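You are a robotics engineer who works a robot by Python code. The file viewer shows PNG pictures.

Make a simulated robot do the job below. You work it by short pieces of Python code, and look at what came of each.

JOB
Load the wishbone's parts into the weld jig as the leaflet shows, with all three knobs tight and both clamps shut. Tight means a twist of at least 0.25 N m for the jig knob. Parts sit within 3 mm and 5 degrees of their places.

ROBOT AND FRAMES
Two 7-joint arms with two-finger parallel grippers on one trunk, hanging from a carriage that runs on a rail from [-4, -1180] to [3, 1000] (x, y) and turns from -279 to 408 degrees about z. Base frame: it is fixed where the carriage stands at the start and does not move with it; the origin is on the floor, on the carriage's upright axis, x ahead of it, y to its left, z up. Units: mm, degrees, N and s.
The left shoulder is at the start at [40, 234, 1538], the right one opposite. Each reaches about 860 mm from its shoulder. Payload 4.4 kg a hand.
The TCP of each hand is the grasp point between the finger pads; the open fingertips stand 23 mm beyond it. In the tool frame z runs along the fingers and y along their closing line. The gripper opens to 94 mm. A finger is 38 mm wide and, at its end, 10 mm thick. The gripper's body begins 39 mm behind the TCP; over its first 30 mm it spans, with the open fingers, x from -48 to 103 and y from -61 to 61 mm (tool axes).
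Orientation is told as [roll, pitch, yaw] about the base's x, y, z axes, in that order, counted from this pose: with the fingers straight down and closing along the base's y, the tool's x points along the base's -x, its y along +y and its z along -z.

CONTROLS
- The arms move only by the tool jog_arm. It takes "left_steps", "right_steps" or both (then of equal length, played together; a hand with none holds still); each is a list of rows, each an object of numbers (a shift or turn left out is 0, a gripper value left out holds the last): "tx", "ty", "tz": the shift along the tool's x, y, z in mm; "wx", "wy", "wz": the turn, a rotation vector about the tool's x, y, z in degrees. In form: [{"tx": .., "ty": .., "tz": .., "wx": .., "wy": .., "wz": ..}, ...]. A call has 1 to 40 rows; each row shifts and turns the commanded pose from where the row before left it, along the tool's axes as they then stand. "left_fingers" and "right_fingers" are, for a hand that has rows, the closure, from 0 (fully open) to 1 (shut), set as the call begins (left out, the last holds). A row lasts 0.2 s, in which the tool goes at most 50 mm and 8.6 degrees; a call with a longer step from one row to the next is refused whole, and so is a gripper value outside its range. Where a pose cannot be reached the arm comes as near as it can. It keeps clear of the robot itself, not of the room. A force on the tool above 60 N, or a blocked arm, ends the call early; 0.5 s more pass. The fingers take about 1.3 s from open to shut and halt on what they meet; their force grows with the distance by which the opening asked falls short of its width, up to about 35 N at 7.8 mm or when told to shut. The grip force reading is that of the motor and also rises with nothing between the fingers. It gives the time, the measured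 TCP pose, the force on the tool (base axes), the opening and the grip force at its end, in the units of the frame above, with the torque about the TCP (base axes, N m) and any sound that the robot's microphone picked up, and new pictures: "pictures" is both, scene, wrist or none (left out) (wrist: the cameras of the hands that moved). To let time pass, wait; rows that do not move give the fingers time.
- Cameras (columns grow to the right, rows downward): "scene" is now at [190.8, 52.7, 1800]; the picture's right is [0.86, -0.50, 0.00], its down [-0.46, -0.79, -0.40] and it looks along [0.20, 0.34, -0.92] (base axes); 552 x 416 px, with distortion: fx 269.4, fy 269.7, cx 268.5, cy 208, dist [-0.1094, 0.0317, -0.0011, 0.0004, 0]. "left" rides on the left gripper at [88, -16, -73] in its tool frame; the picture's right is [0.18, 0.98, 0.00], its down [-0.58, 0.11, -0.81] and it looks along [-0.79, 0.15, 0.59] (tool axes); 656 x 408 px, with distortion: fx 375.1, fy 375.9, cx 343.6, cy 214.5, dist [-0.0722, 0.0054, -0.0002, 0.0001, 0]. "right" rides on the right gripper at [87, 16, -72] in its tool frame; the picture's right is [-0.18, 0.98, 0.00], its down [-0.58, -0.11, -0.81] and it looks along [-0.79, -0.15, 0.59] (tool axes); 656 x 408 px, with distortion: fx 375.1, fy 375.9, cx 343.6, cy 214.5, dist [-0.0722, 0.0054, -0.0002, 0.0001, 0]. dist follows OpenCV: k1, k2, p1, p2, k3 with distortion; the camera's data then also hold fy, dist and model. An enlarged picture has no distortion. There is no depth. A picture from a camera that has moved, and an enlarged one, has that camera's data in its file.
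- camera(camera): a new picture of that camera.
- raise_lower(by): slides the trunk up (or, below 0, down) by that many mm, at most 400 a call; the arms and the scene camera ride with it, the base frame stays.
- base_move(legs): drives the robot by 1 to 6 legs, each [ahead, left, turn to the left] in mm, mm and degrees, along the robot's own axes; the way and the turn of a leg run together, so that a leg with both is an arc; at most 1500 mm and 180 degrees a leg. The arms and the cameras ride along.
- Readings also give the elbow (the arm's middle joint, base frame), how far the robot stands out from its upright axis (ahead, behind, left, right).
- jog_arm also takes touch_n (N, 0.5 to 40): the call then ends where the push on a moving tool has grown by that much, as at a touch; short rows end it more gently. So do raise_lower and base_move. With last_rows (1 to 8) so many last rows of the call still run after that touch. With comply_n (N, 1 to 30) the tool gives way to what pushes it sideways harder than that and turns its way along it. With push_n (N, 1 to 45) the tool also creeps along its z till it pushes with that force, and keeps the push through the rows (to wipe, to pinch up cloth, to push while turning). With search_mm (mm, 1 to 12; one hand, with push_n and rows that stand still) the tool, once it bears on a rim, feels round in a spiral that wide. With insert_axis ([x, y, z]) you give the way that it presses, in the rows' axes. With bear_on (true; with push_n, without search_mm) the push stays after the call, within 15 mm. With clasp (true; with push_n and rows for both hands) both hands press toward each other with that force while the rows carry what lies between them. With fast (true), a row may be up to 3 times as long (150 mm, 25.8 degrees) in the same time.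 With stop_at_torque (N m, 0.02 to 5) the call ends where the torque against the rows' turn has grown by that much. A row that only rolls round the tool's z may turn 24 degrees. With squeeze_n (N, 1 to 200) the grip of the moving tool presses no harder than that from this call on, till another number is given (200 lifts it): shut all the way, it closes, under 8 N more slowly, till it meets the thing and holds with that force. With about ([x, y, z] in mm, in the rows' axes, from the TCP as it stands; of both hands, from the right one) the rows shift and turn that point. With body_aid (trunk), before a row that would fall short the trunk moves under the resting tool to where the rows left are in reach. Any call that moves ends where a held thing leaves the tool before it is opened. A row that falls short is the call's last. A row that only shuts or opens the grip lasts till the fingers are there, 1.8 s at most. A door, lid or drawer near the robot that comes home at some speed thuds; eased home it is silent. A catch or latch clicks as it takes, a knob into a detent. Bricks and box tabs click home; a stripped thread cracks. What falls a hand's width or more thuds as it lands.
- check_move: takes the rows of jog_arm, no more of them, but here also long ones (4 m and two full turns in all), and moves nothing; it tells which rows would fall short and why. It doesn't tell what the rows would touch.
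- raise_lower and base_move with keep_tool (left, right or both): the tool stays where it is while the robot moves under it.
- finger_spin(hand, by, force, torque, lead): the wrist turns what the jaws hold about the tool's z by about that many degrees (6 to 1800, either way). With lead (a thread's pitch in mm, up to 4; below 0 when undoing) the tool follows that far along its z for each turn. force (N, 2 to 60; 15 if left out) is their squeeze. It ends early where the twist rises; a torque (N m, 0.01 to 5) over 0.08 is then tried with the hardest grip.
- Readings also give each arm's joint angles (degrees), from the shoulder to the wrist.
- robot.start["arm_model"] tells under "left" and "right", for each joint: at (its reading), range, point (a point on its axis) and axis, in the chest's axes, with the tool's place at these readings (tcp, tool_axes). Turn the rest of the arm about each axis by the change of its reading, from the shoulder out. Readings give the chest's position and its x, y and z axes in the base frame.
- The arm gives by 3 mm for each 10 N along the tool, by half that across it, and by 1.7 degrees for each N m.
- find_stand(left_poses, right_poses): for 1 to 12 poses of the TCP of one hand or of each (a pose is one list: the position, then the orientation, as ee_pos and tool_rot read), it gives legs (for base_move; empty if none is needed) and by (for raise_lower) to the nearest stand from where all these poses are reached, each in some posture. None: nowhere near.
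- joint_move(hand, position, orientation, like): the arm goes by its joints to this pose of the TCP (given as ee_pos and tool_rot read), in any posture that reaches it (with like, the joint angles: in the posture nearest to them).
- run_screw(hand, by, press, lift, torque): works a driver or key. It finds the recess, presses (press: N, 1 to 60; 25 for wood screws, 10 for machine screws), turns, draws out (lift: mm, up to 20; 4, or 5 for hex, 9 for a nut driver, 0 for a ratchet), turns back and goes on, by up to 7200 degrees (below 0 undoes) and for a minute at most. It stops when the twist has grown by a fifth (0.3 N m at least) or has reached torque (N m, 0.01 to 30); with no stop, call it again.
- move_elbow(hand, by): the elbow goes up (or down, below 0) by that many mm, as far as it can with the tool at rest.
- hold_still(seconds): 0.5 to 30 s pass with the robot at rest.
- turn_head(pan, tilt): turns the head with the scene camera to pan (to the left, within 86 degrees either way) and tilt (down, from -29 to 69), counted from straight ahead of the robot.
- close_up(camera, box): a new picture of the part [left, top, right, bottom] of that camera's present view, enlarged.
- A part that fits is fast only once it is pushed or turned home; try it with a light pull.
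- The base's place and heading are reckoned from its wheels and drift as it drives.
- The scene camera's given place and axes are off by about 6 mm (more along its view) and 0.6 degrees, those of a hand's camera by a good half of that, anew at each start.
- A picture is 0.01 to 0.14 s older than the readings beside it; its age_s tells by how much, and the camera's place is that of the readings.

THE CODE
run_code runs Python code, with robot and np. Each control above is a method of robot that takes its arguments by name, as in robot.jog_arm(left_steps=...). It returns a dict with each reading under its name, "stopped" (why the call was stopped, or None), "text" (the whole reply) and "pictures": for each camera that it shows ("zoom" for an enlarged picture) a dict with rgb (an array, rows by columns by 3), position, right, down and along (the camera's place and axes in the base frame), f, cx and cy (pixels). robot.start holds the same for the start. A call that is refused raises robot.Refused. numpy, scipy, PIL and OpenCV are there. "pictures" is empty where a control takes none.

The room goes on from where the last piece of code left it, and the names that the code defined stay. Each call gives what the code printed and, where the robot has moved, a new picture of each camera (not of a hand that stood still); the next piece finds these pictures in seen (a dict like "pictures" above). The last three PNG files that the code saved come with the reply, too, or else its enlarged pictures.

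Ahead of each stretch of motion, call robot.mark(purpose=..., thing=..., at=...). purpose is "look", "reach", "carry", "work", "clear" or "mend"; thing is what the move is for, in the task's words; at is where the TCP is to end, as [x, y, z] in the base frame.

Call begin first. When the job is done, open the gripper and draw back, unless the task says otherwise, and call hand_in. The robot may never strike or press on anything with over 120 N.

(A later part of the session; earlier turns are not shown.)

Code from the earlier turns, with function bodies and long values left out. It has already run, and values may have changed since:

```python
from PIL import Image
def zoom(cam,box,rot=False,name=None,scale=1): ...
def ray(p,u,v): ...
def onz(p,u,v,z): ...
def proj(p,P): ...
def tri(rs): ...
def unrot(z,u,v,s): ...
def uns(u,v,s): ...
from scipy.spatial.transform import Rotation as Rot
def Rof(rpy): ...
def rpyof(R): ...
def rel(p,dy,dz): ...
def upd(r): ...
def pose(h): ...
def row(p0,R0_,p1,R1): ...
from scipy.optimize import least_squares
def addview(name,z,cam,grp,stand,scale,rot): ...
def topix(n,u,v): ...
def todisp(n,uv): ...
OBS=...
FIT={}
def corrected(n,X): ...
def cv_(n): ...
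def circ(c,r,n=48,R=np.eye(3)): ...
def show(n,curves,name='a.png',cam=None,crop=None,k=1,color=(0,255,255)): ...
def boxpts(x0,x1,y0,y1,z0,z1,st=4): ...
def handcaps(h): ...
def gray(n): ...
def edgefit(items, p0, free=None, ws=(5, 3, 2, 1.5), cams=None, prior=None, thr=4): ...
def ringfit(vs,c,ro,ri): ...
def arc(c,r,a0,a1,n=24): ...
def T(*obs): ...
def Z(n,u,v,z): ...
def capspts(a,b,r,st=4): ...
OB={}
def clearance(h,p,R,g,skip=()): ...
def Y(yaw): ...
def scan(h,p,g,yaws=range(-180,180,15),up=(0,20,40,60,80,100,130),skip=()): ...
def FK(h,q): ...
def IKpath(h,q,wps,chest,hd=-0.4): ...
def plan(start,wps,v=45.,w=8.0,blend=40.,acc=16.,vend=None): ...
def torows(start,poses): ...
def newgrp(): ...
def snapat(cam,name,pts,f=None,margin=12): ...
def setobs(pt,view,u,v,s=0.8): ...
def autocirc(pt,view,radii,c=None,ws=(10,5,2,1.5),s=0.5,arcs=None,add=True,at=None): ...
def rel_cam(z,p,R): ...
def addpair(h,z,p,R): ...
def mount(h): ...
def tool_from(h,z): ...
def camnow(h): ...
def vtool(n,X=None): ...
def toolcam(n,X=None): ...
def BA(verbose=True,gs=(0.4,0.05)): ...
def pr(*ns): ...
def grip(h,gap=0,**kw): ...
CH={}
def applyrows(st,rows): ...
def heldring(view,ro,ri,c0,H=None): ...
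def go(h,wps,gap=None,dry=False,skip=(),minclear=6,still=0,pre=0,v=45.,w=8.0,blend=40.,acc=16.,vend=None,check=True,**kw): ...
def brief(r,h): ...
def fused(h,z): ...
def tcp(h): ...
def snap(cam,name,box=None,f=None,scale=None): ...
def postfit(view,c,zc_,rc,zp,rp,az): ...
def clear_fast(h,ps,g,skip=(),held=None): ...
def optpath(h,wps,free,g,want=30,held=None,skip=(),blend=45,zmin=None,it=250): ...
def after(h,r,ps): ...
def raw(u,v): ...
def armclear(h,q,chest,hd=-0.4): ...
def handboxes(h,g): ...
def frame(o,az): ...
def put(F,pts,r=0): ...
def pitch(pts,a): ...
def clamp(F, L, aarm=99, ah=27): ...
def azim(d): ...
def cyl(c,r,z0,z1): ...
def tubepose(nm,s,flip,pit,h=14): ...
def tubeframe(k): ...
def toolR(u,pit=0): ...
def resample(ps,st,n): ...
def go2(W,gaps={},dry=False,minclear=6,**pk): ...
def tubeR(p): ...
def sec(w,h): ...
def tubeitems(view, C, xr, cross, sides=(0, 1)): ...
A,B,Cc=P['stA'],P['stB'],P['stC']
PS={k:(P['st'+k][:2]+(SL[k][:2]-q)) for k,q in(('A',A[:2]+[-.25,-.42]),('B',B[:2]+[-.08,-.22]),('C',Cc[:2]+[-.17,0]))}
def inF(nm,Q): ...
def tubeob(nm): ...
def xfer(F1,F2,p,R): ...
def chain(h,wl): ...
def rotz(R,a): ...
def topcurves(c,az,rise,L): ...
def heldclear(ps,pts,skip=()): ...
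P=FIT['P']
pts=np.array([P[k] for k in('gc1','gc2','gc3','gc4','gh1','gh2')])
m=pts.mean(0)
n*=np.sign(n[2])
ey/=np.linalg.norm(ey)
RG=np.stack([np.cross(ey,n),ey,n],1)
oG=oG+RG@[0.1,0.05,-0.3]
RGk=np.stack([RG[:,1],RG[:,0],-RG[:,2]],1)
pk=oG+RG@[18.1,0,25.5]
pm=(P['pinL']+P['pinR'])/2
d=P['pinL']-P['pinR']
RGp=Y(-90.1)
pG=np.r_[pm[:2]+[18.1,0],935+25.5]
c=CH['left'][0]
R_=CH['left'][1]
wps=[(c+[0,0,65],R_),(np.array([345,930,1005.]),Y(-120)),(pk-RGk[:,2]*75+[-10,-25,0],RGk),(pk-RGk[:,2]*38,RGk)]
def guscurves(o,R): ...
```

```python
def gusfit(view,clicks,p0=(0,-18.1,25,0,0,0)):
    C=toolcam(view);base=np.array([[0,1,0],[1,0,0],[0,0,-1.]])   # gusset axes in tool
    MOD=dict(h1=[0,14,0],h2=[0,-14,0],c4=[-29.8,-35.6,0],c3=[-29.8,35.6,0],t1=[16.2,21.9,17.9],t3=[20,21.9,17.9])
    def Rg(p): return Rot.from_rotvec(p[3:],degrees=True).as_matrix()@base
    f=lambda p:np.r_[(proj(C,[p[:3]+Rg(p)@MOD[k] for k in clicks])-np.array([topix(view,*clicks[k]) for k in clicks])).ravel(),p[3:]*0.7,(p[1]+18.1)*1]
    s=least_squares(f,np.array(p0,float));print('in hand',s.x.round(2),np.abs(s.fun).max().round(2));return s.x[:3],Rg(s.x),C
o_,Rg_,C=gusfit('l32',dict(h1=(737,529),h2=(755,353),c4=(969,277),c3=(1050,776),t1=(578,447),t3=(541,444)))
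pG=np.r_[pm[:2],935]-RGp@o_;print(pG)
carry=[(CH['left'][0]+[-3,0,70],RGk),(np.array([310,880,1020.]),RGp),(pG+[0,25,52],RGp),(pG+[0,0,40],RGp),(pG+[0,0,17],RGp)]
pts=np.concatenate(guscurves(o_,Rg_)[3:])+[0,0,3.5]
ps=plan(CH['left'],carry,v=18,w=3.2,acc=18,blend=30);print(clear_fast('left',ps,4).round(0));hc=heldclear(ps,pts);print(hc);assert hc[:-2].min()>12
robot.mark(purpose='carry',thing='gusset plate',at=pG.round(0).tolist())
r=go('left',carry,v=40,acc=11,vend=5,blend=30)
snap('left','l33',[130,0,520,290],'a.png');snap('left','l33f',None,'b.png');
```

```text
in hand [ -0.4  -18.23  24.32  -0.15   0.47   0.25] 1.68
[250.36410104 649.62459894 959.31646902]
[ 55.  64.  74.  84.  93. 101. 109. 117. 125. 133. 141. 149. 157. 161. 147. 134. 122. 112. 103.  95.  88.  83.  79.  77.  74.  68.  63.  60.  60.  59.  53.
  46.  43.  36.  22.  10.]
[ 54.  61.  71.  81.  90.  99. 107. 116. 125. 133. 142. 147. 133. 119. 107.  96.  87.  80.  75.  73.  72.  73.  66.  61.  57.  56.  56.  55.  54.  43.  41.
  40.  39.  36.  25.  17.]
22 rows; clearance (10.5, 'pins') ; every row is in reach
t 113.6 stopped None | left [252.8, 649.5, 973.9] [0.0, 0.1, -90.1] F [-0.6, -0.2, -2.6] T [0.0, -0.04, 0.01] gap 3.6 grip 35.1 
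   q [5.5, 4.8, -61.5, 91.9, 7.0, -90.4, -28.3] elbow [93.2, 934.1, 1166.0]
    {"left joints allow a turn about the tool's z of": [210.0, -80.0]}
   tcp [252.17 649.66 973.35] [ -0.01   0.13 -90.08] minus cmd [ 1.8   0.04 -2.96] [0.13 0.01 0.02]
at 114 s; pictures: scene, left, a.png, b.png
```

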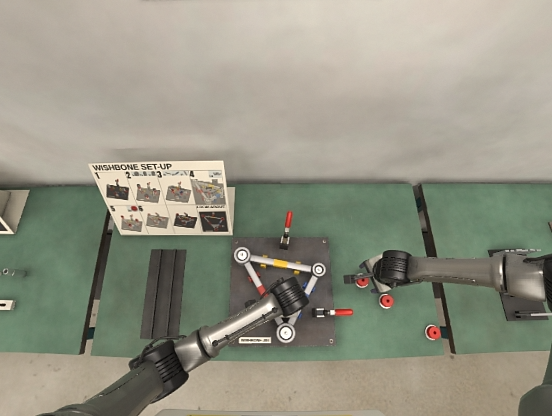

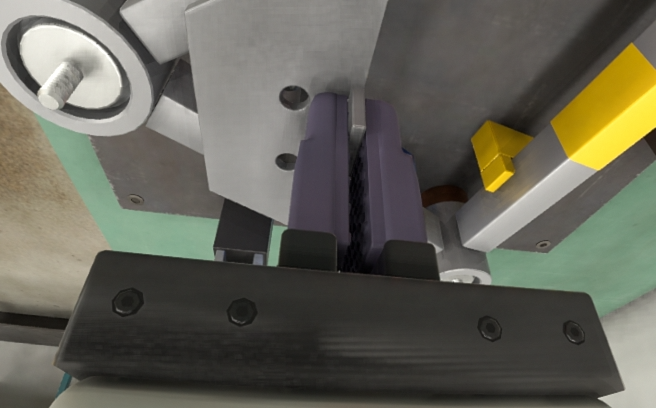

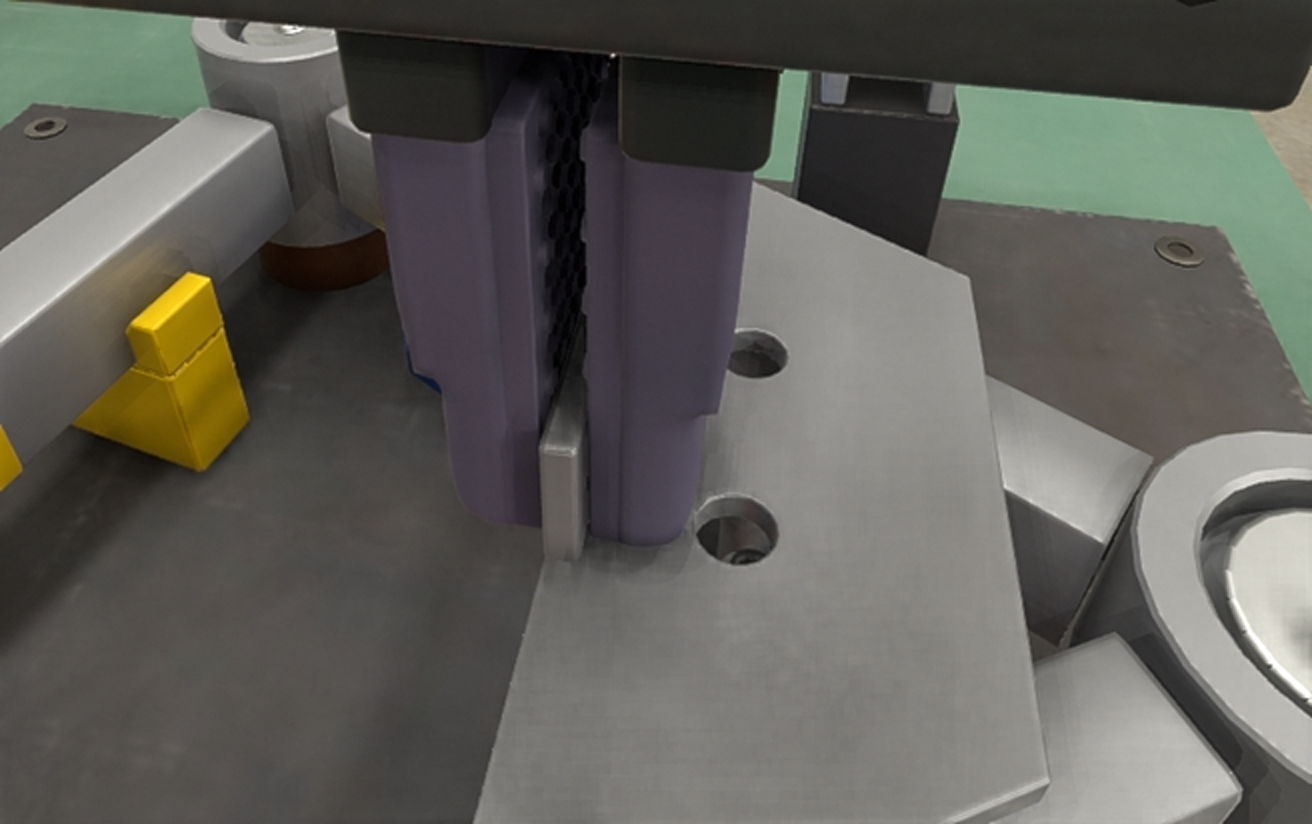

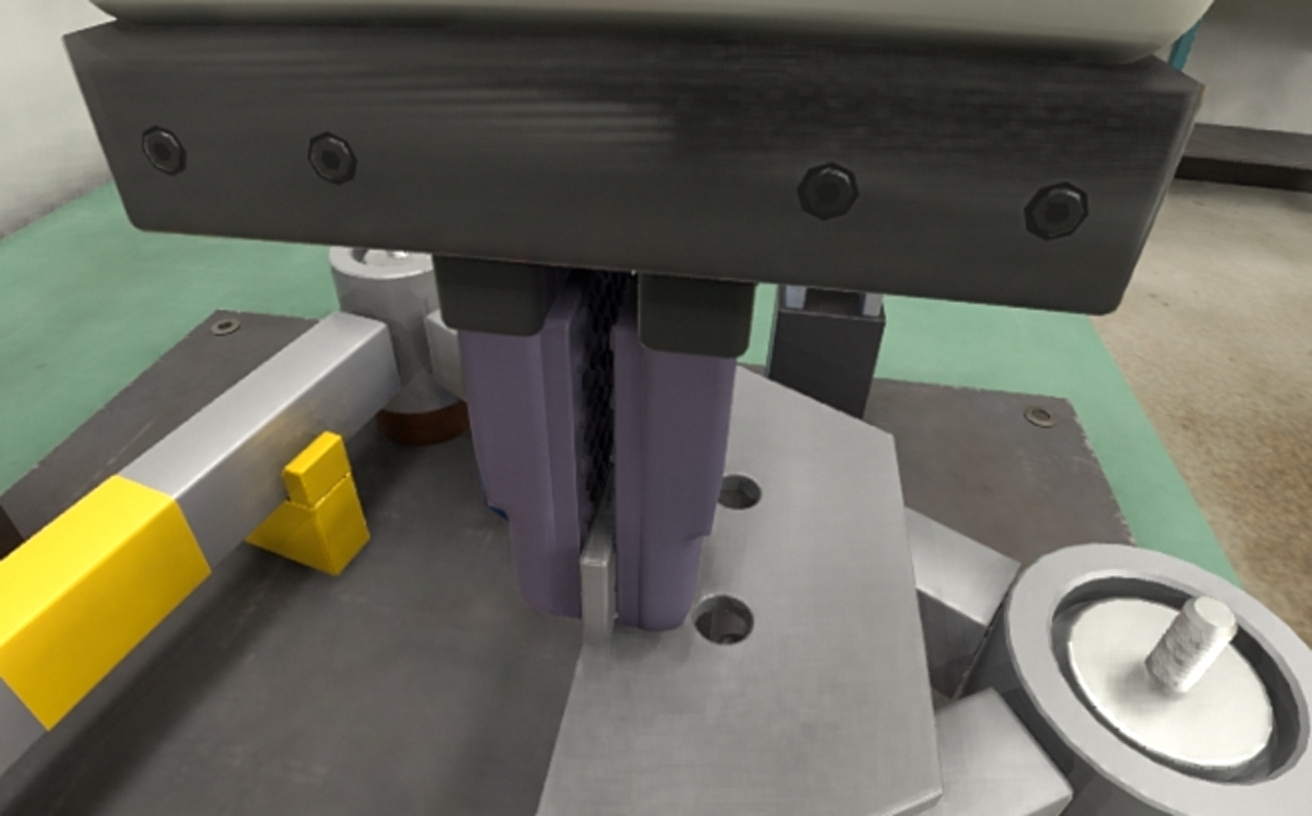

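```python
snapat('left','l33a',[P['stC']],margin=45);snapat('left','l33b',[P['bNR']],margin=40);snapat('left','l33c',[P['bFR']],margin=40);snap('left','l33d',[255,70,335,180])
autocirc('stC','l33a',[3.0],ws=(14,7,3,2),s=1.5);autocirc('bNR','l33b',[5.85],ws=(10,5,2),s=1.5);autocirc('bFR','l33c',[5.85],ws=(10,5,2),s=1.5)
BA(gs=(0.6,0.08));P=FIT['P']
t=vtool('l33');print('tcp',t[0].round(2),rpyof(t[1]).round(2),'cmd',CH['left'][0].round(2))
o_,Rg_,C=gusfit('l33',dict(h1=(737,529),h2=(755,353),c4=(969,277),c3=(1049,778),t1=(579,447),t3=(541,445)))
H=[t[0]+t[1]@(o_+Rg_@[0,s,0]) for s in(14,-14)];print('holes',np.round(H,2));pr('pinL','pinR')
a=show('l33d',[circ(P['pinL'],2.4,24),circ(P['pinR'],2.4,24)]+[circ(h,4.5) for h in H],None,k=.8);b=show('l33a',[circ(P['stC'],3,24)],None,k=.8)
Image.fromarray(np.hstack([a[:,300:750],b[:,250:800]])).save('a.png')
```

```text
stC l33a shift [ 0.33  0.42 -0.66] r [3.61] res 0.65 17
bNR l33b shift [-0.49  0.7  -0.66] r [5.88] res 0.26 43
bFR l33c shift [-0.16  0.4  -0.78] r [5.89] res 0.21 50
cost 48.7 749 {'scene': array([ 1.14,  2.31, -1.64,  0.08, -0.42,  0.06]), 'left': array([-0.35, -0.3 ,  2.81,  0.  , -0.05, -0.02]), 'right': array([ 1.23,  0.76, -8.76,  0.08, -0.09,  0.43])} [-0.81 -1.56  0.03] [ 26.1  21.8  39.6 -48.3  18.4  23.2   1. ]
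big [] tool 0.7
tcp [252.04 649.42 973.87] [  0.01   0.09 -90.04] cmd [251.54 649.65 974.9 ]
in hand [ -0.38 -18.27  24.14  -0.45   0.27   0.24] 1.51
holes [[233.85 663.09 949.81]
 [233.71 635.09 949.63]]
pinL [232.2 663.4 943.8] [0.4 0.6 0.9]
pinR [232.1 635.2 943.3] [0.3 0.3 0.9]
at 114 s; pictures: a.png
```

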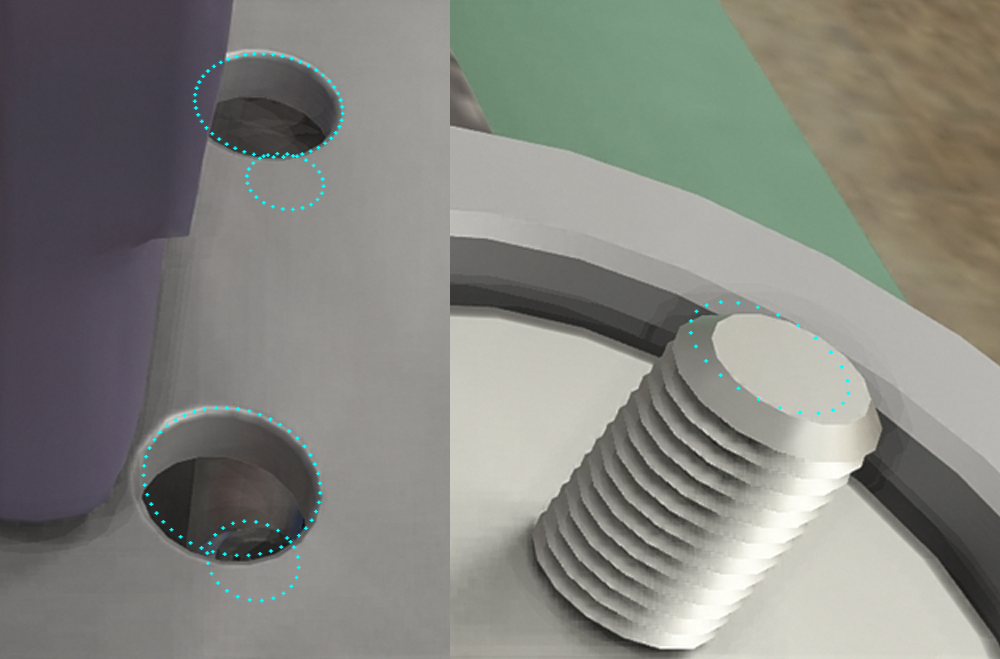

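```python
setobs('stC','l33a',739,459,1.5)
BA(verbose=False,gs=(0.6,0.08));P=FIT['P'];t=vtool('l33');o_,Rg_,C=gusfit('l33',dict(h1=(737,529),h2=(755,353),c4=(969,277),c3=(1049,778),t1=(579,447),t3=(541,445)))
H=np.array([t[0]+t[1]@(o_+Rg_@[0,s,0]) for s in(14,-14)]);sh=(P['pinL']+P['pinR'])/2-H.mean(0);print(H.round(2),sh.round(2))
assert -2.8<sh[0]<-1.2 and abs(sh[1])<1.2
c=CH['left'][0]+[sh[0]-0.1,sh[1],0];R_=CH['left'][1]
r=go('left',[(c+[0,0,-1],R_),((c[0],c[1],956),R_)],v=3,acc=2.2,blend=.4,touch_n=6,check=False,skip=('pins',))
snap('left','l34',[200,40,420,220],'a.png');
```

```text
in hand [ -0.43 -18.22  24.2   -0.42   0.29   0.27] 1.51
[[234.33 662.69 949.64]
 [234.16 634.7  949.45]] [-2.19  0.64 -6.16]
8 rows; clearance (12.4, 'tred') ; unchecked
t 115.8 stopped stopped in row 8 (left hand): the force on the tool changed by as much as was asked; the commanded pose now li | left [250.1, 649.1, 959.9] [0.1, -0.1, -90.2] F [-0.1, -0.1, 0.1] T [-0.06, 0.05, -0.06] gap 3.6 grip 34.8 
   q [5.3, 4.6, -61.8, 89.5, 6.8, -87.9, -28.3] elbow [94.0, 933.2, 1163.7]
    {"left joints allow a turn about the tool's z of": [210.0, -80.0]}
   tcp [249.6  649.49 960.27] [  0.08  -0.08 -90.19] minus cmd [ 0.35 -0.8   0.01] [-0.13 -0.08 -0.1 ]
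at 116 s; pictures: scene, left, a.png
```

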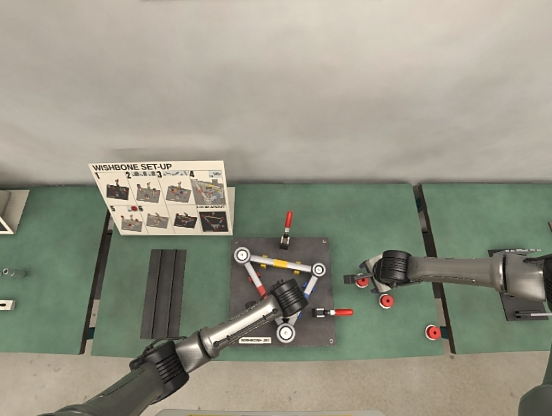

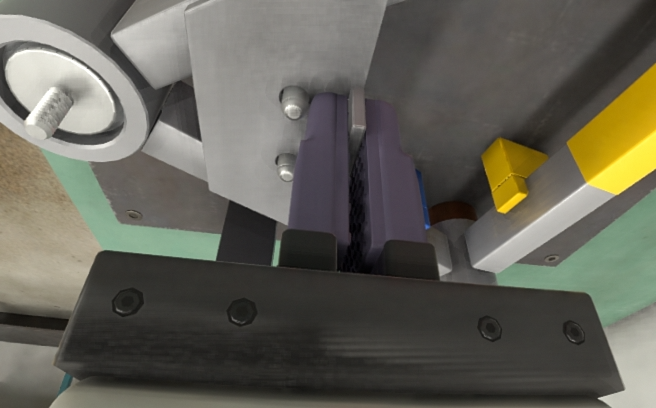

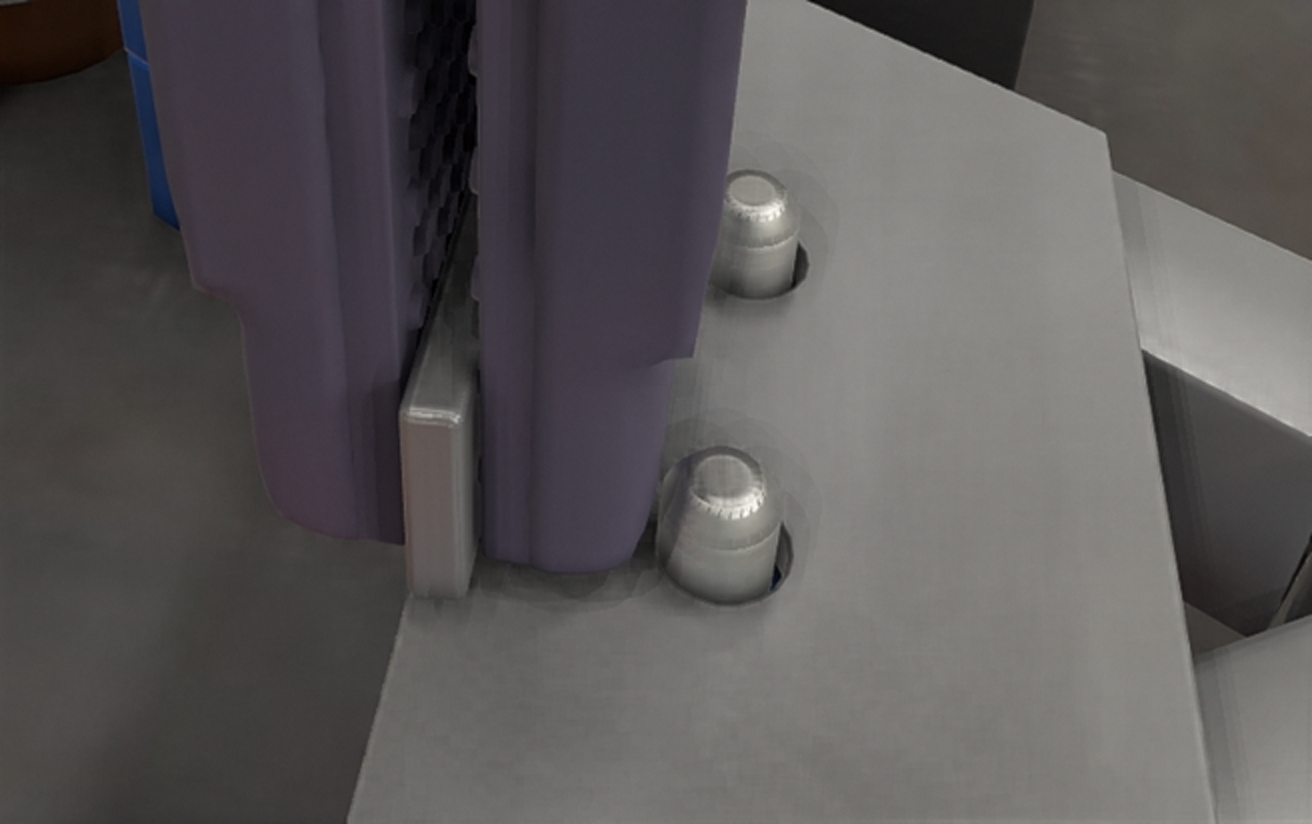

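```python
robot.mark(purpose='clear',thing='gusset plate',at=[250,649,1010])
r=go('left',[(CH['left'][0]+[0.8,0,0.2],CH['left'][1])],gap=7.5,still=3,check=False,skip=('pins',))
snapat('right','r35',np.r_[circ(P['k1'],24),circ(P['k1']-[0,0,20],27)],margin=8)
def gon(p,n=12,k=6):
    a=np.radians(p[3]+np.arange(n+1)*360/n+180/n);Vx=np.stack([np.cos(a),np.sin(a),0*a],1)*p[4]/np.cos(np.pi/n)
    return [p[:3]+np.linspace(u,v,k+2)[1:-1] for u,v in zip(Vx[:-1],Vx[1:])]
KN={}
for k,vs in(('k1',['s2e','kB1','r35','r2b']),('k2',['s2e','kB1']),('k3',['s2e','kB1'])):
    best=None
    for a0 in(0,10,20):
        it=[(v,lambda p,i=i:gon(p)[i]) for v in vs for i in range(12)]
        p,e,n=edgefit(it,list(P[k])+[a0,19.6],ws=(4,2,1.5),prior=lambda q:[(q[2]-P[k][2])*3])
        if best is None or e/n<best[1]/best[2]: best=(p,e,n)
    KN[k]=best[0];print(k,best[0].round(2),best[1:],P[k].round(1))
a=show('r35',gon(KN['k1'])+[circ(KN['k1'][:3]-[0,0,17.5],25),circ(KN['k1'][:3]-[0,0,21.5],25)],None,k=.6);b=show('s2e',sum([gon(KN[k]) for k in KN],[]),None,k=.6)
Image.fromarray(a).save('a.png');Image.fromarray(b).save('b.png')
```

```text
4 rows; clearance (13.1, 'tred') ; unchecked
t 117.0 stopped None | left [250.3, 649.2, 960.3] [0.1, 0.0, -90.2] F [-0.8, 0.3, 0.4] T [0.03, 0.05, 0.03] gap 6.9 grip 0.0 
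   q [5.3, 4.6, -61.8, 89.6, 6.9, -88.0, -28.4] elbow [94.0, 933.2, 1163.7]
    {'left_mean force': [0.66, -0.01, 0.13], 'right_mean force': [-0.34, -0.07, -0.02], "left joints allow a turn about the tool's z of": [210.0, -80.0]}
   tcp [249.86 649.54 960.7 ] [  0.08  -0.02 -90.2 ] minus cmd [-0.19 -0.75  0.23] [-0.07 -0.08 -0.1 ]
k1 [314.21 382.44 880.91  11.41  19.24] (0.4783943496890972, 226) [313.9 382.8 881.8]
k2 [244.24 306.42 881.76  -6.9   19.08] (0.1986889896780299, 121) [244.1 306.9 881.8]
k3 [137.91 162.48 881.95   8.34  19.2 ] (0.2429038859156421, 136) [137.9 162.9 881.9]
at 117 s; pictures: scene, left, a.png, b.png
```

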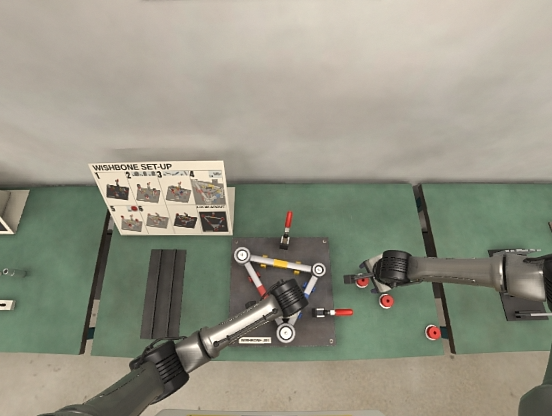

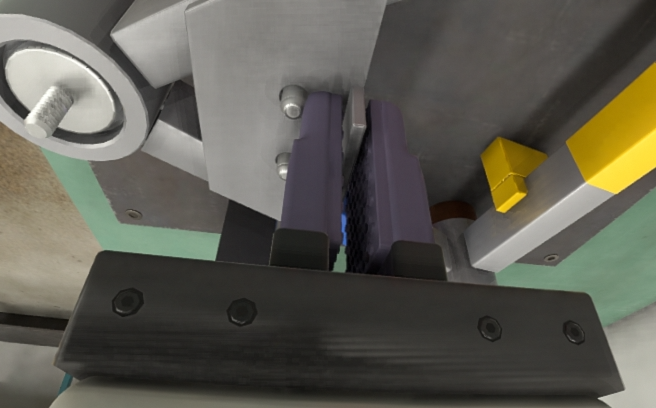

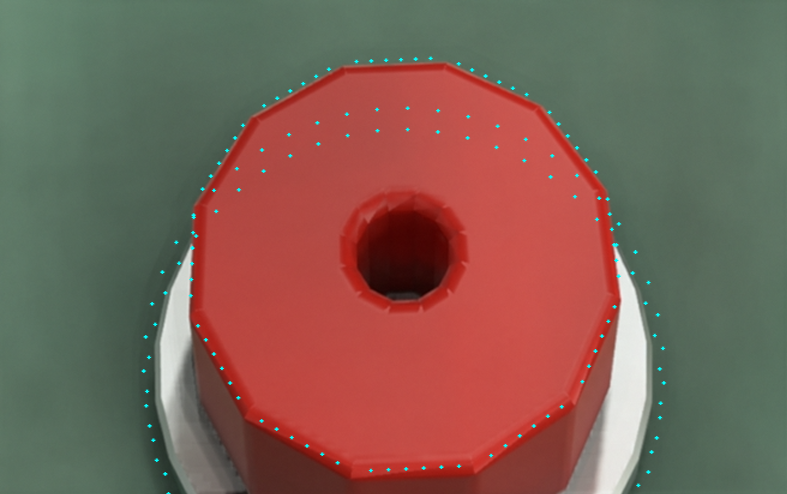

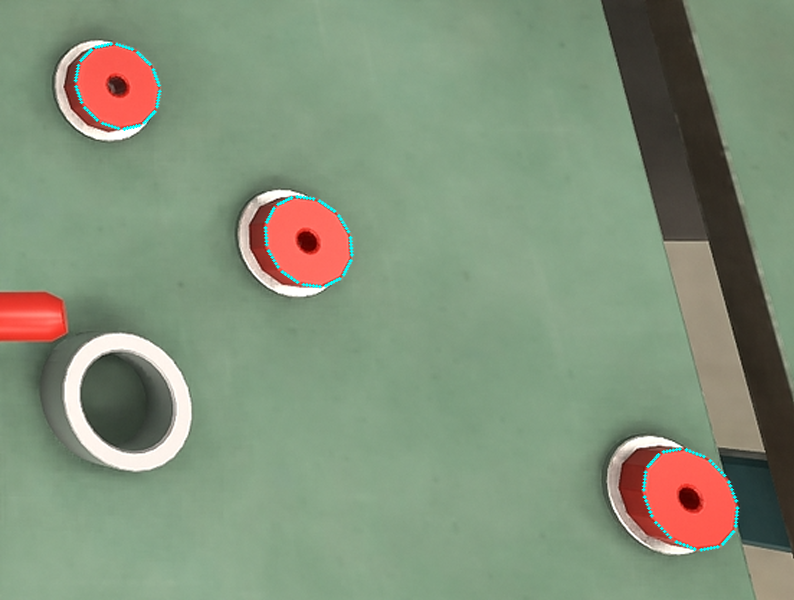

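```python
Fg=frame((*pm[:2],935.5),0);OB['gus']=np.r_[put(Fg,np.concatenate(guscurves(np.zeros(3),np.eye(3))[2:]))]
c=CH['left'][0];R_=CH['left'][1];K=KN['k1'][:3]*[1,1,0]+[-0.3,0.2,890]
W={'left':[(c+[0,0,62],R_),(np.array([240,850,1050.]),R_),(np.array([230,1060,1060.]),R_)],
   'right':[(K+[0,0,45],Y(-22)),(K+[0,0,25],Y(-18.6)),(K,Y(-18.6))]}
robot.mark(purpose='reach',thing='first knob',at=K.round(0).tolist())
r=go2(W,{'right':60},vend=6,blend=25,acc=9,minclear=-5)
snap('right','r36',[200,30,490,270])
show('r36',gon(KN['k1']),'a.png',k=.6)
snapat('scene','s36',np.array([A+[30,30,0],B-[30,30,0],Cc-[30,0,0]]),'b.png',margin=5);
```

```text
left 17 (1.2, 'gus') [1, 4, 27, 46, 55, 78, 97, 123, 151, 173, 198, 222, 243, 260, 273, 281, 284]
right 17 (4.9, 'k') [67, 65, 61, 55, 46, 37, 27, 18, 12, 8, 7, 7, 6, 6, 5, 5, 5]
every row is in reach
t 120.7 stopped None | left [228.0, 1059.6, 1060.5] [0.0, 0.0, -90.1] F [0.4, 0.1, -0.1] T [0.03, -0.01, 0.01] gap 6.9 grip 0.0 
   q [-16.0, 66.6, -34.3, 123.8, 38.5, -67.0, -40.6] elbow [23.2, 1270.3, 1372.1]
    {"left joints allow a turn about the tool's z of": [140.0, -280.0], "right joints allow a turn about the tool's z of": [320.0, -110.0]}
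   tcp [ 227.99 1059.3  1060.24] [ -0.03  -0.02 -90.1 ] minus cmd [-2.01 -0.7   0.24] [-0.07  0.02 -0.01]
t 120.7 stopped None | right [314.9, 381.8, 889.9] [0.5, -0.2, -18.7] F [0.3, 0.2, -0.5] T [-0.03, 0.0, -0.02] gap 59.8 grip 0.0 
   q [49.1, 42.8, -122.2, 84.1, -135.1, 34.2, -85.9] elbow [249.2, 224.2, 1335.2]
    {"left joints allow a turn about the tool's z of": [140.0, -280.0], "right joints allow a turn about the tool's z of": [320.0, -110.0]}
   tcp [314.29 382.05 889.31] [  0.45  -0.18 -18.72] minus cmd [ 0.38 -0.59 -0.69] [ 0.37 -0.31 -0.12]
at 121 s; pictures: scene, right, left, a.png, b.png
```

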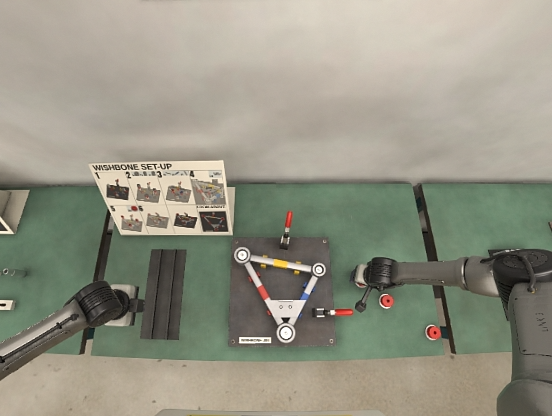

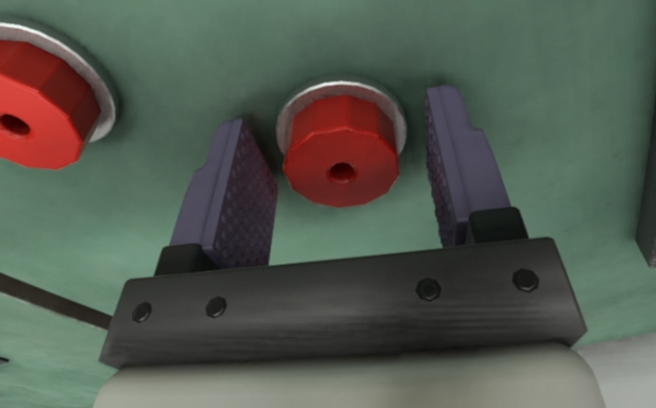

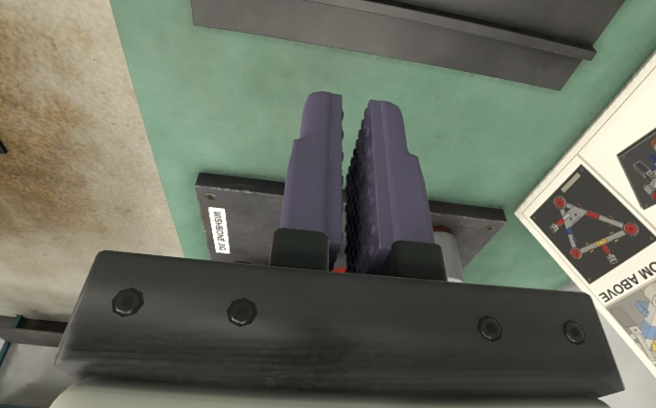

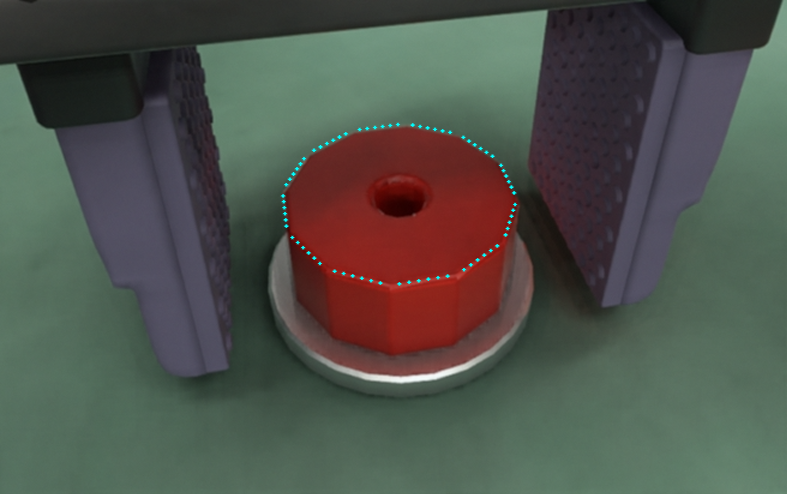

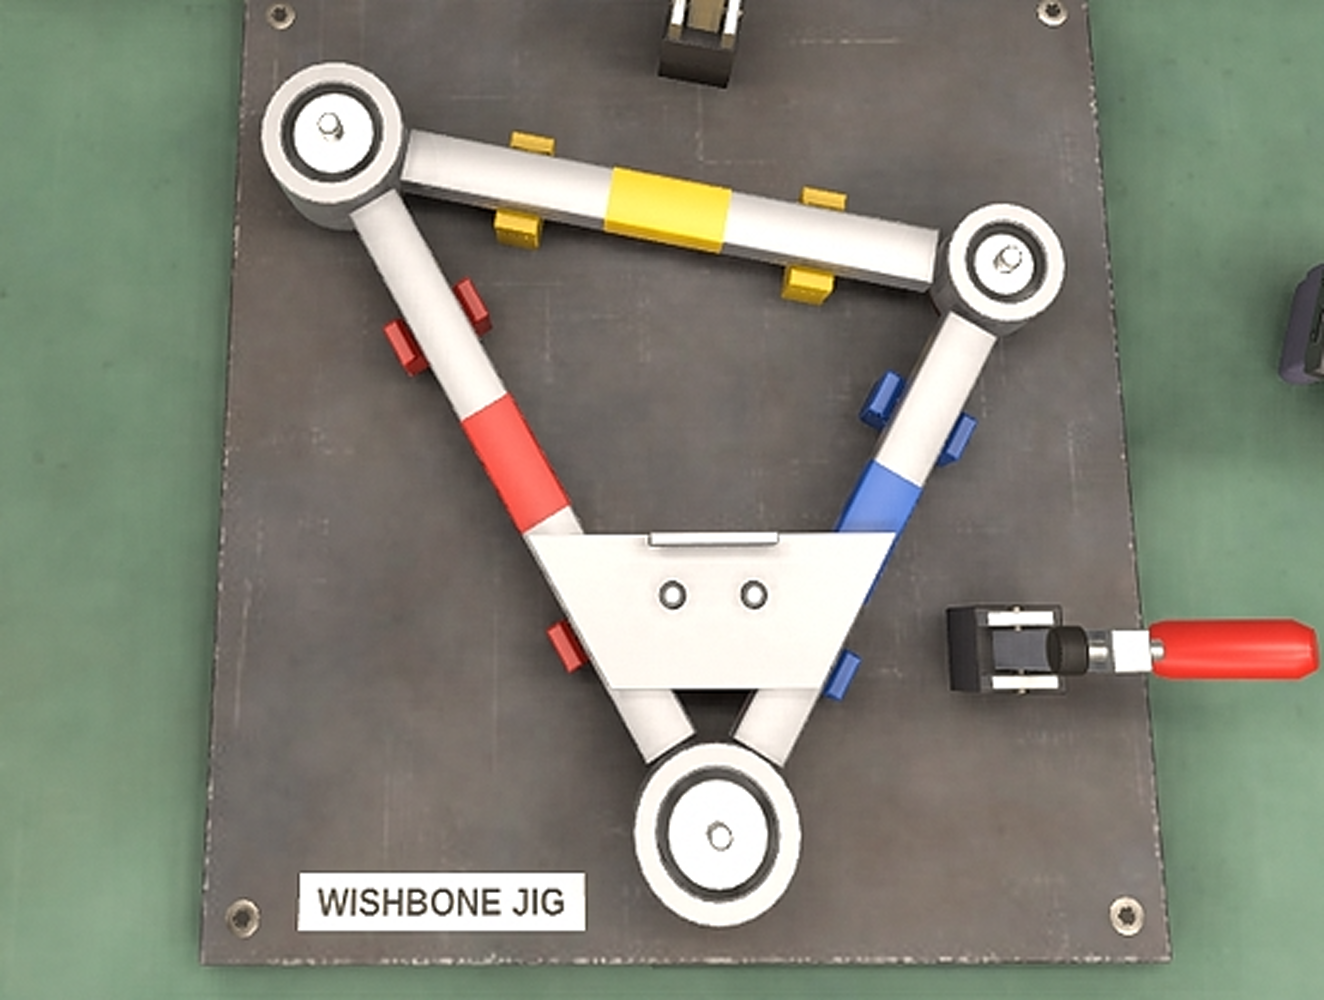

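```python
r=grip('right')
snap('right','r37',[240,50,450,230])
def heldknob(view,p0=(0,0,8),show_=None):
    C=toolcam(view)
    def Rm(p): return Rot.from_rotvec([p[4],p[5],0],degrees=True).as_matrix()
    side=lambda p,i:p[:3]+gon(np.array([0,0,0,p[3],19.3]))[i]@Rm(p).T
    it=[(view,lambda p,i=i:side(p,i)) for i in range(12)]+[(view,lambda p:p[:3]+arc([0,0,21.7],23.9,-50,50)@Rm(p).T),(view,lambda p:p[:3]+arc([0,0,18.2],23.7,-50,50)@Rm(p).T)]
    p,e,k=edgefit(it,list(p0)+[0,0,0],ws=(12,6,3,2),cams={view:C},prior=lambda q:np.r_[q[4:6]*2,q[3]*.3],thr=2);print('knob in hand',p.round(2),round(e,2),k)
    if show_: show(view,[f(p) for _,f in it],show_,cam=C,k=.6)
    return p
t=tcp('right');e0=t[1].T@(P['k1']-t[0]);print('expected',e0.round(2))
hk=heldknob('r37',[e0[0],0,e0[2]],'a.png')
A,B,Cc=P['stA'],P['stB'],P['stC'];yA=70
hov=np.r_[A[:2],998.5]-Y(yA)@[hk[0],0,0];c=CH['right'][0]
wps=[(c+[0,0,70],Y(-18.6)),((335,520,1030),Y(5)),((335,650,1030),Y(35)),(hov+[-8,-20,25],Y(yA)),(hov+[0,0,20],Y(yA)),(hov,Y(yA))]
wps=optpath('right',wps,[1,2],39,want=30,held=[(-24,24,-24,24,8,30)],skip=('k',),blend=30)
chain('right',wps+[(hov+[0,0,-12],Y(yA))]+[(hov+[0,0,-12],Y(yA-a)) for a in(110,220,330)])
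```

```text
t 121.6 stopped None | right [314.9, 381.5, 890.2] [0.5, -0.2, -18.7] F [-0.2, 0.2, 0.5] T [-0.02, -0.01, -0.03] gap 37.9 grip 35.3 
   q [49.1, 42.8, -122.1, 84.2, -135.2, 34.2, -85.8] elbow [249.2, 224.2, 1335.2]
    {'left_mean force': [0.1, -0.17, 0.05], 'right_mean force': [0.36, -0.06, 0.13], "right joints allow a turn about the tool's z of": [320.0, -110.0]}
expected [0.77 0.76 7.78]
knob in hand [ 0.06 -0.05  9.69 -1.07  0.22  0.35] 0.3 119
[[314.0, 382.0, 960.0], [332.0, 519.0, 1040.0], [354.0, 647.0, 1028.0], [384.0, 764.0, 1024.0], [392.0, 784.0, 1018.0], [392.0, 784.0, 998.0]]
[11.  8. 12. 18. 25. 31. 37. 35. 30. 29. 32. 37. 42. 44. 43. 42. 42. 43. 46. 50. 47. 39. 35. 33. 32. 36. 40. 43. 45. 45. 38. 33. 31. 28. 18.  6.]
every row is in reach
[314. 382. 960.] [  0.   0. -19.] [  56.   50. -122.   99. -136.   42.  -85.] [ 246.  190. 1377.] (124, 'c2h')
[ 332.  519. 1040.] [0. 0. 5.] [  66.   37. -123.  112. -131.   58.  -93.] [ 320.  254. 1394.] (137, 'c2arm')
[ 354.  647. 1028.] [ 0.  0. 35.] [  68.   16. -124.   99. -123.   57. -115.] [ 374.  382. 1381.] (124, 'c1pad')
[ 384.  764. 1024.] [ 0.  0. 70.] [  68.   -3. -126.   80. -110.   55. -154.] [ 382.  503. 1383.] (141, 'c1pad')
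[ 392.  784. 1018.] [ 0.  0. 70.] [  67.   -6. -125.   75. -108.   55. -157.] [ 376.  522. 1376.] (152, 'c1pad')
[392. 784. 998.] [ 0.  0. 70.] [  65.   -7. -125.   71. -108.   53. -159.] [ 368.  528. 1362.] (143, 'c1pad')
[392. 784. 986.] [ 0.  0. 70.] [  63.   -7. -126.   69. -108.   53. -160.] [ 363.  531. 1354.] (127, 'c1pad')
[392. 784. 986.] [  0.   0. -40.] [  55.   -3. -112.   69. -119.   62.  -55.] [ 341.  507. 1313.] (125, 'c1pad')
[392. 784. 986.] [   0.    0. -150.] [  43.   -0.  -92.   69. -135.   74.   46.] [ 296.  493. 1262.] (117, 'c1pad')
[392. 784. 986.] [  0.   0. 100.] [  28.   -3.  -67.   69. -156.   84.  141.] [ 227.  509. 1213.] (96, 'c2arm')
at 122 s; pictures: scene, right, a.png
```

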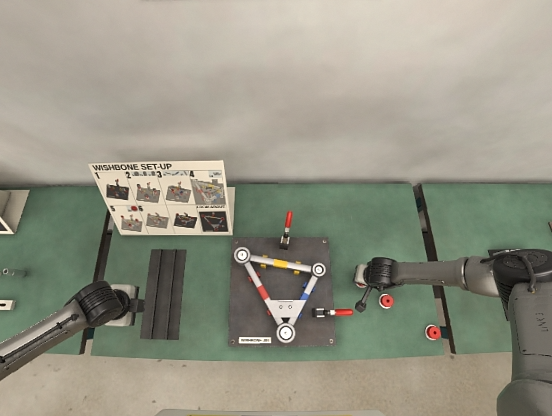

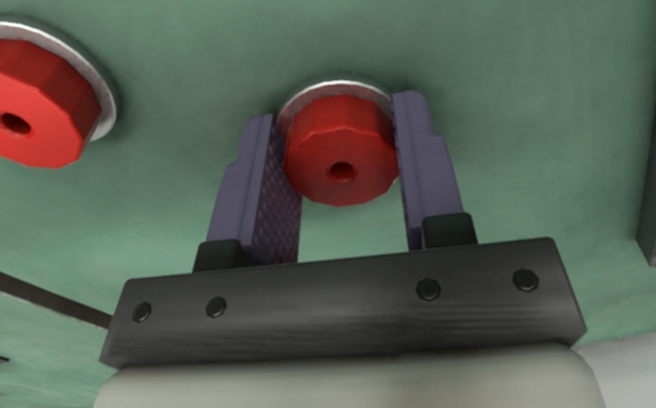

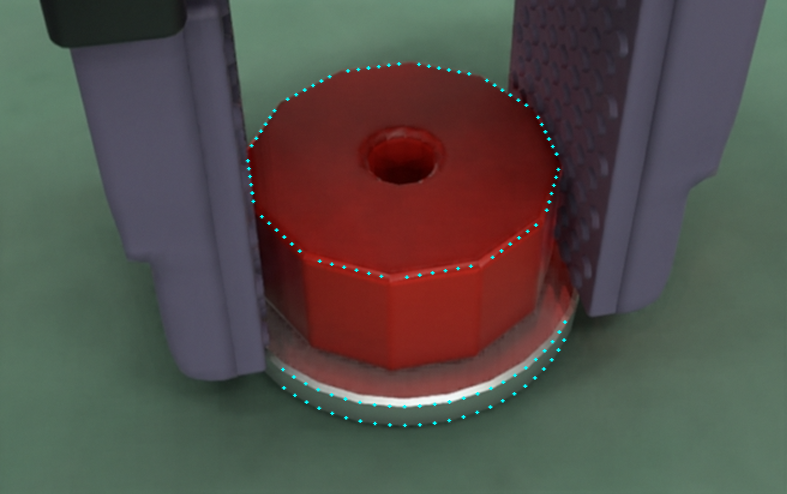

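```python
kx=0.8
hov=np.r_[A[:2],1000]-Y(yA)@[kx,0,0]
wps=wps[:3]+[(hov+[-8,-20,25],Y(yA)),(hov+[0,0,19],Y(yA)),(hov,Y(yA))]
robot.mark(purpose='carry',thing='first knob',at=[392,784,990])
r=go('right',wps,v=42,acc=12,vend=5,blend=30,check=False,skip=('k',))
snap('right','r38',[240,0,450,230]);snap('right','r38f',None)
show('r38',[circ([*PS['A'],949],25.5),circ([*PS['A'],949],18.8),circ(A,3)],'a.png',k=.6);show('r38f',[[P[k]] for k in P if k[0] in 'bs'],'b.png',k=.7)
```

```text
21 rows; clearance (7.7, 'c2h') ; unchecked
t 126.3 stopped None | right [393.3, 785.2, 999.2] [-0.3, -0.1, 69.7] F [0.2, -0.1, -0.9] T [0.05, 0.0, 0.02] gap 37.9 grip 35.2 
   q [64.6, -6.6, -125.4, 70.8, -107.9, 53.4, -158.5] elbow [366.5, 527.9, 1365.5]
    {"right joints allow a turn about the tool's z of": [360.0, -10.0]}
   tcp [ 392.84  785.03 1000.05] [-0.24 -0.14 69.73] minus cmd [0.89 0.15 0.05] [ 0.05 -0.27 -0.27]
at 126 s; pictures: scene, right, a.png, b.png
```

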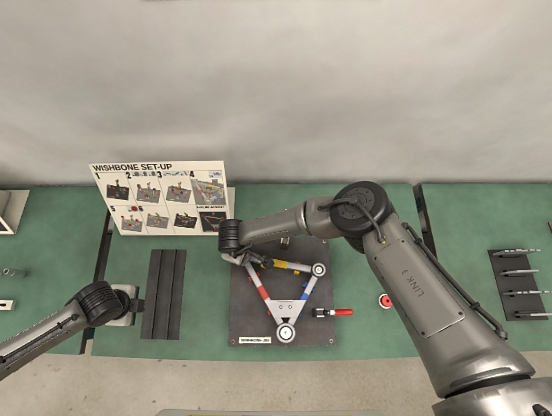

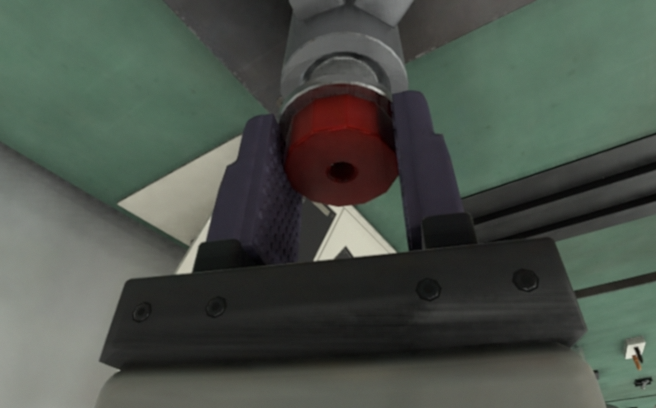

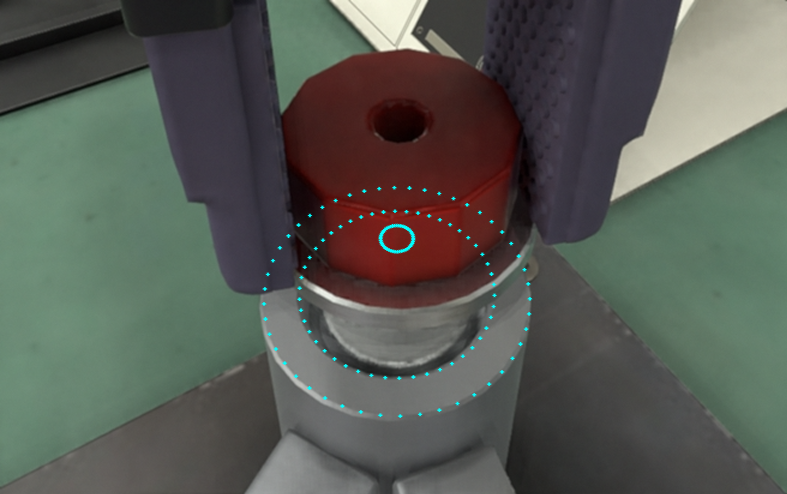

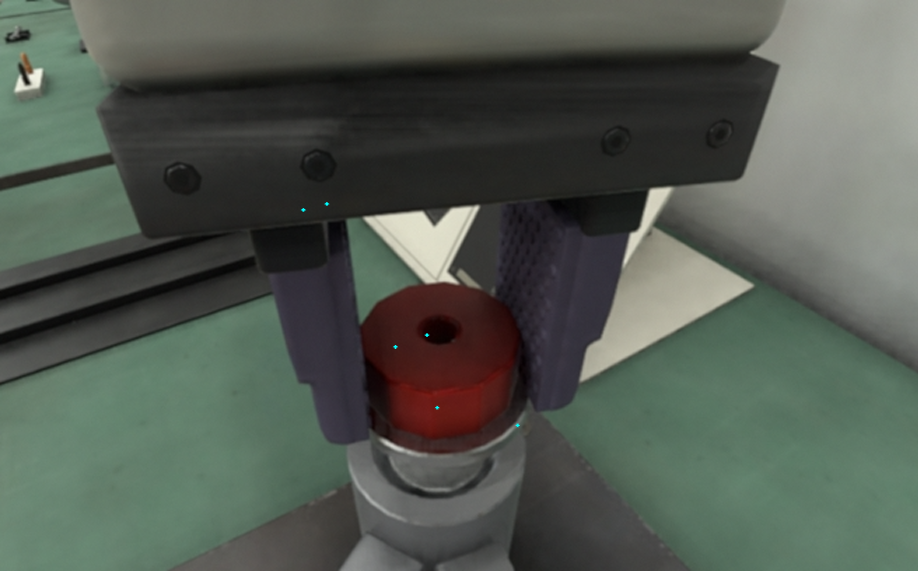

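```python
c=CH['right'][0]+[-0.8,-0.45,0];R_=CH['right'][1]
r=go('right',[(c+[0,0,-1.5],R_),((c[0],c[1],978),R_)],v=2.5,acc=2,blend=.5,touch_n=4,check=False)
snap('right','r39',[240,0,450,230]);show('r39',[circ([*PS['A'],949],25.5),circ(A,3)],'a.png',k=.6)
```

```text
10 rows; clearance (6.0, 'slA_') ; unchecked
t 128.6 stopped stopped in row 9 (right hand): the force on the tool changed by as much as was asked; the commanded pose now l | right [391.3, 784.9, 984.2] [0.0, -0.2, 70.1] F [0.3, 0.1, 0.5] T [0.0, 0.01, 0.06] gap 37.9 grip 35.2 
   q [62.6, -7.2, -125.9, 67.8, -108.0, 52.1, -160.4] elbow [361.9, 536.6, 1352.2]
    {"right joints allow a turn about the tool's z of": [360.0, -10.0]}
   tcp [390.82 784.86 984.23] [ 0.01 -0.2  70.09] minus cmd [-0.9   0.33  0.  ] [0.17 0.05 0.19]
at 129 s; pictures: scene, right, a.png
```

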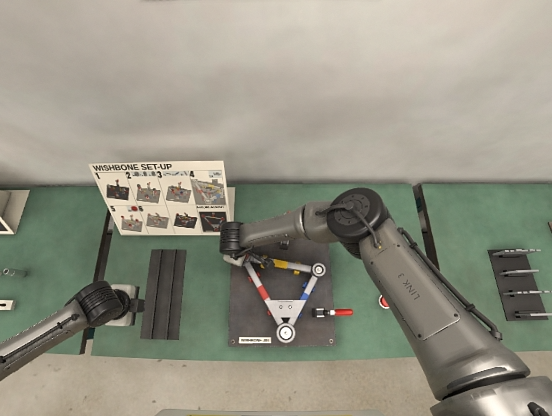

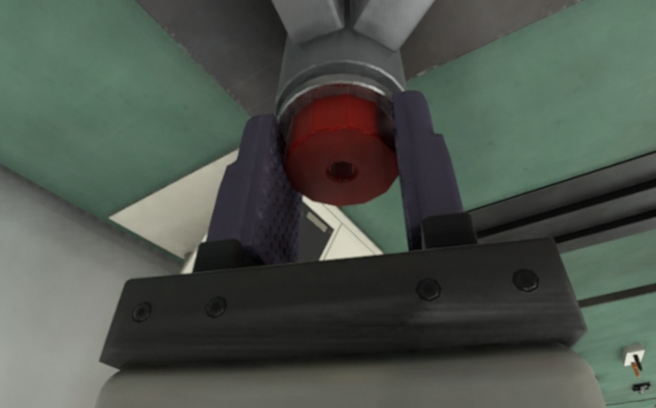

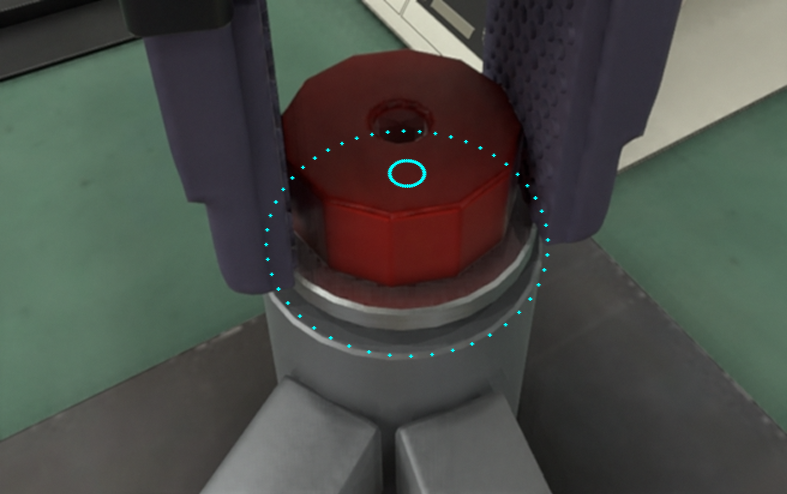

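```python
robot.mark(purpose='work',thing='first knob',at=[392,784,980])
def turn(h,deg,tz=0,step=22.,fingers=None,pre=0,**kw):
    n=int(np.ceil(abs(deg)/step));rows=[{} for _ in range(pre)]+[dict(wz=deg/n,tz=tz/n) for _ in range(n)];a={h+'_steps':rows}
    if fingers is not None: a[h+'_fingers']=float(1-fingers/94)
    r=upd(robot.jog_arm(**a,**kw));brief(r,h);t=tcp(h);print('   tcp',t[0].round(2),rpyof(t[1]).round(2));return r
r=turn('right',330,push_n=4,stop_at_torque=0.2,about=[0.8,0,0])
snap('right','r40',[240,0,450,230]);show('r40',[circ([*PS['A'],949],25.5),circ(A,3)],'a.png',k=.6)
```

```text
t 132.5 stopped None | right [390.4, 783.5, 983.4] [0.1, -0.2, 99.8] F [0.4, 2.9, 0.0] T [0.0, 0.0, 0.06] gap 37.9 grip 34.8 
   q [28.4, -2.9, -68.1, 67.6, -154.5, 82.3, 142.0] elbow [228.9, 505.9, 1215.0]
    {"right joints allow a turn about the tool's z of": [30.0, -340.0]}
   tcp [390.2  783.82 983.17] [-0.01 -0.2  99.74]
at 133 s; pictures: scene, right, a.png
```

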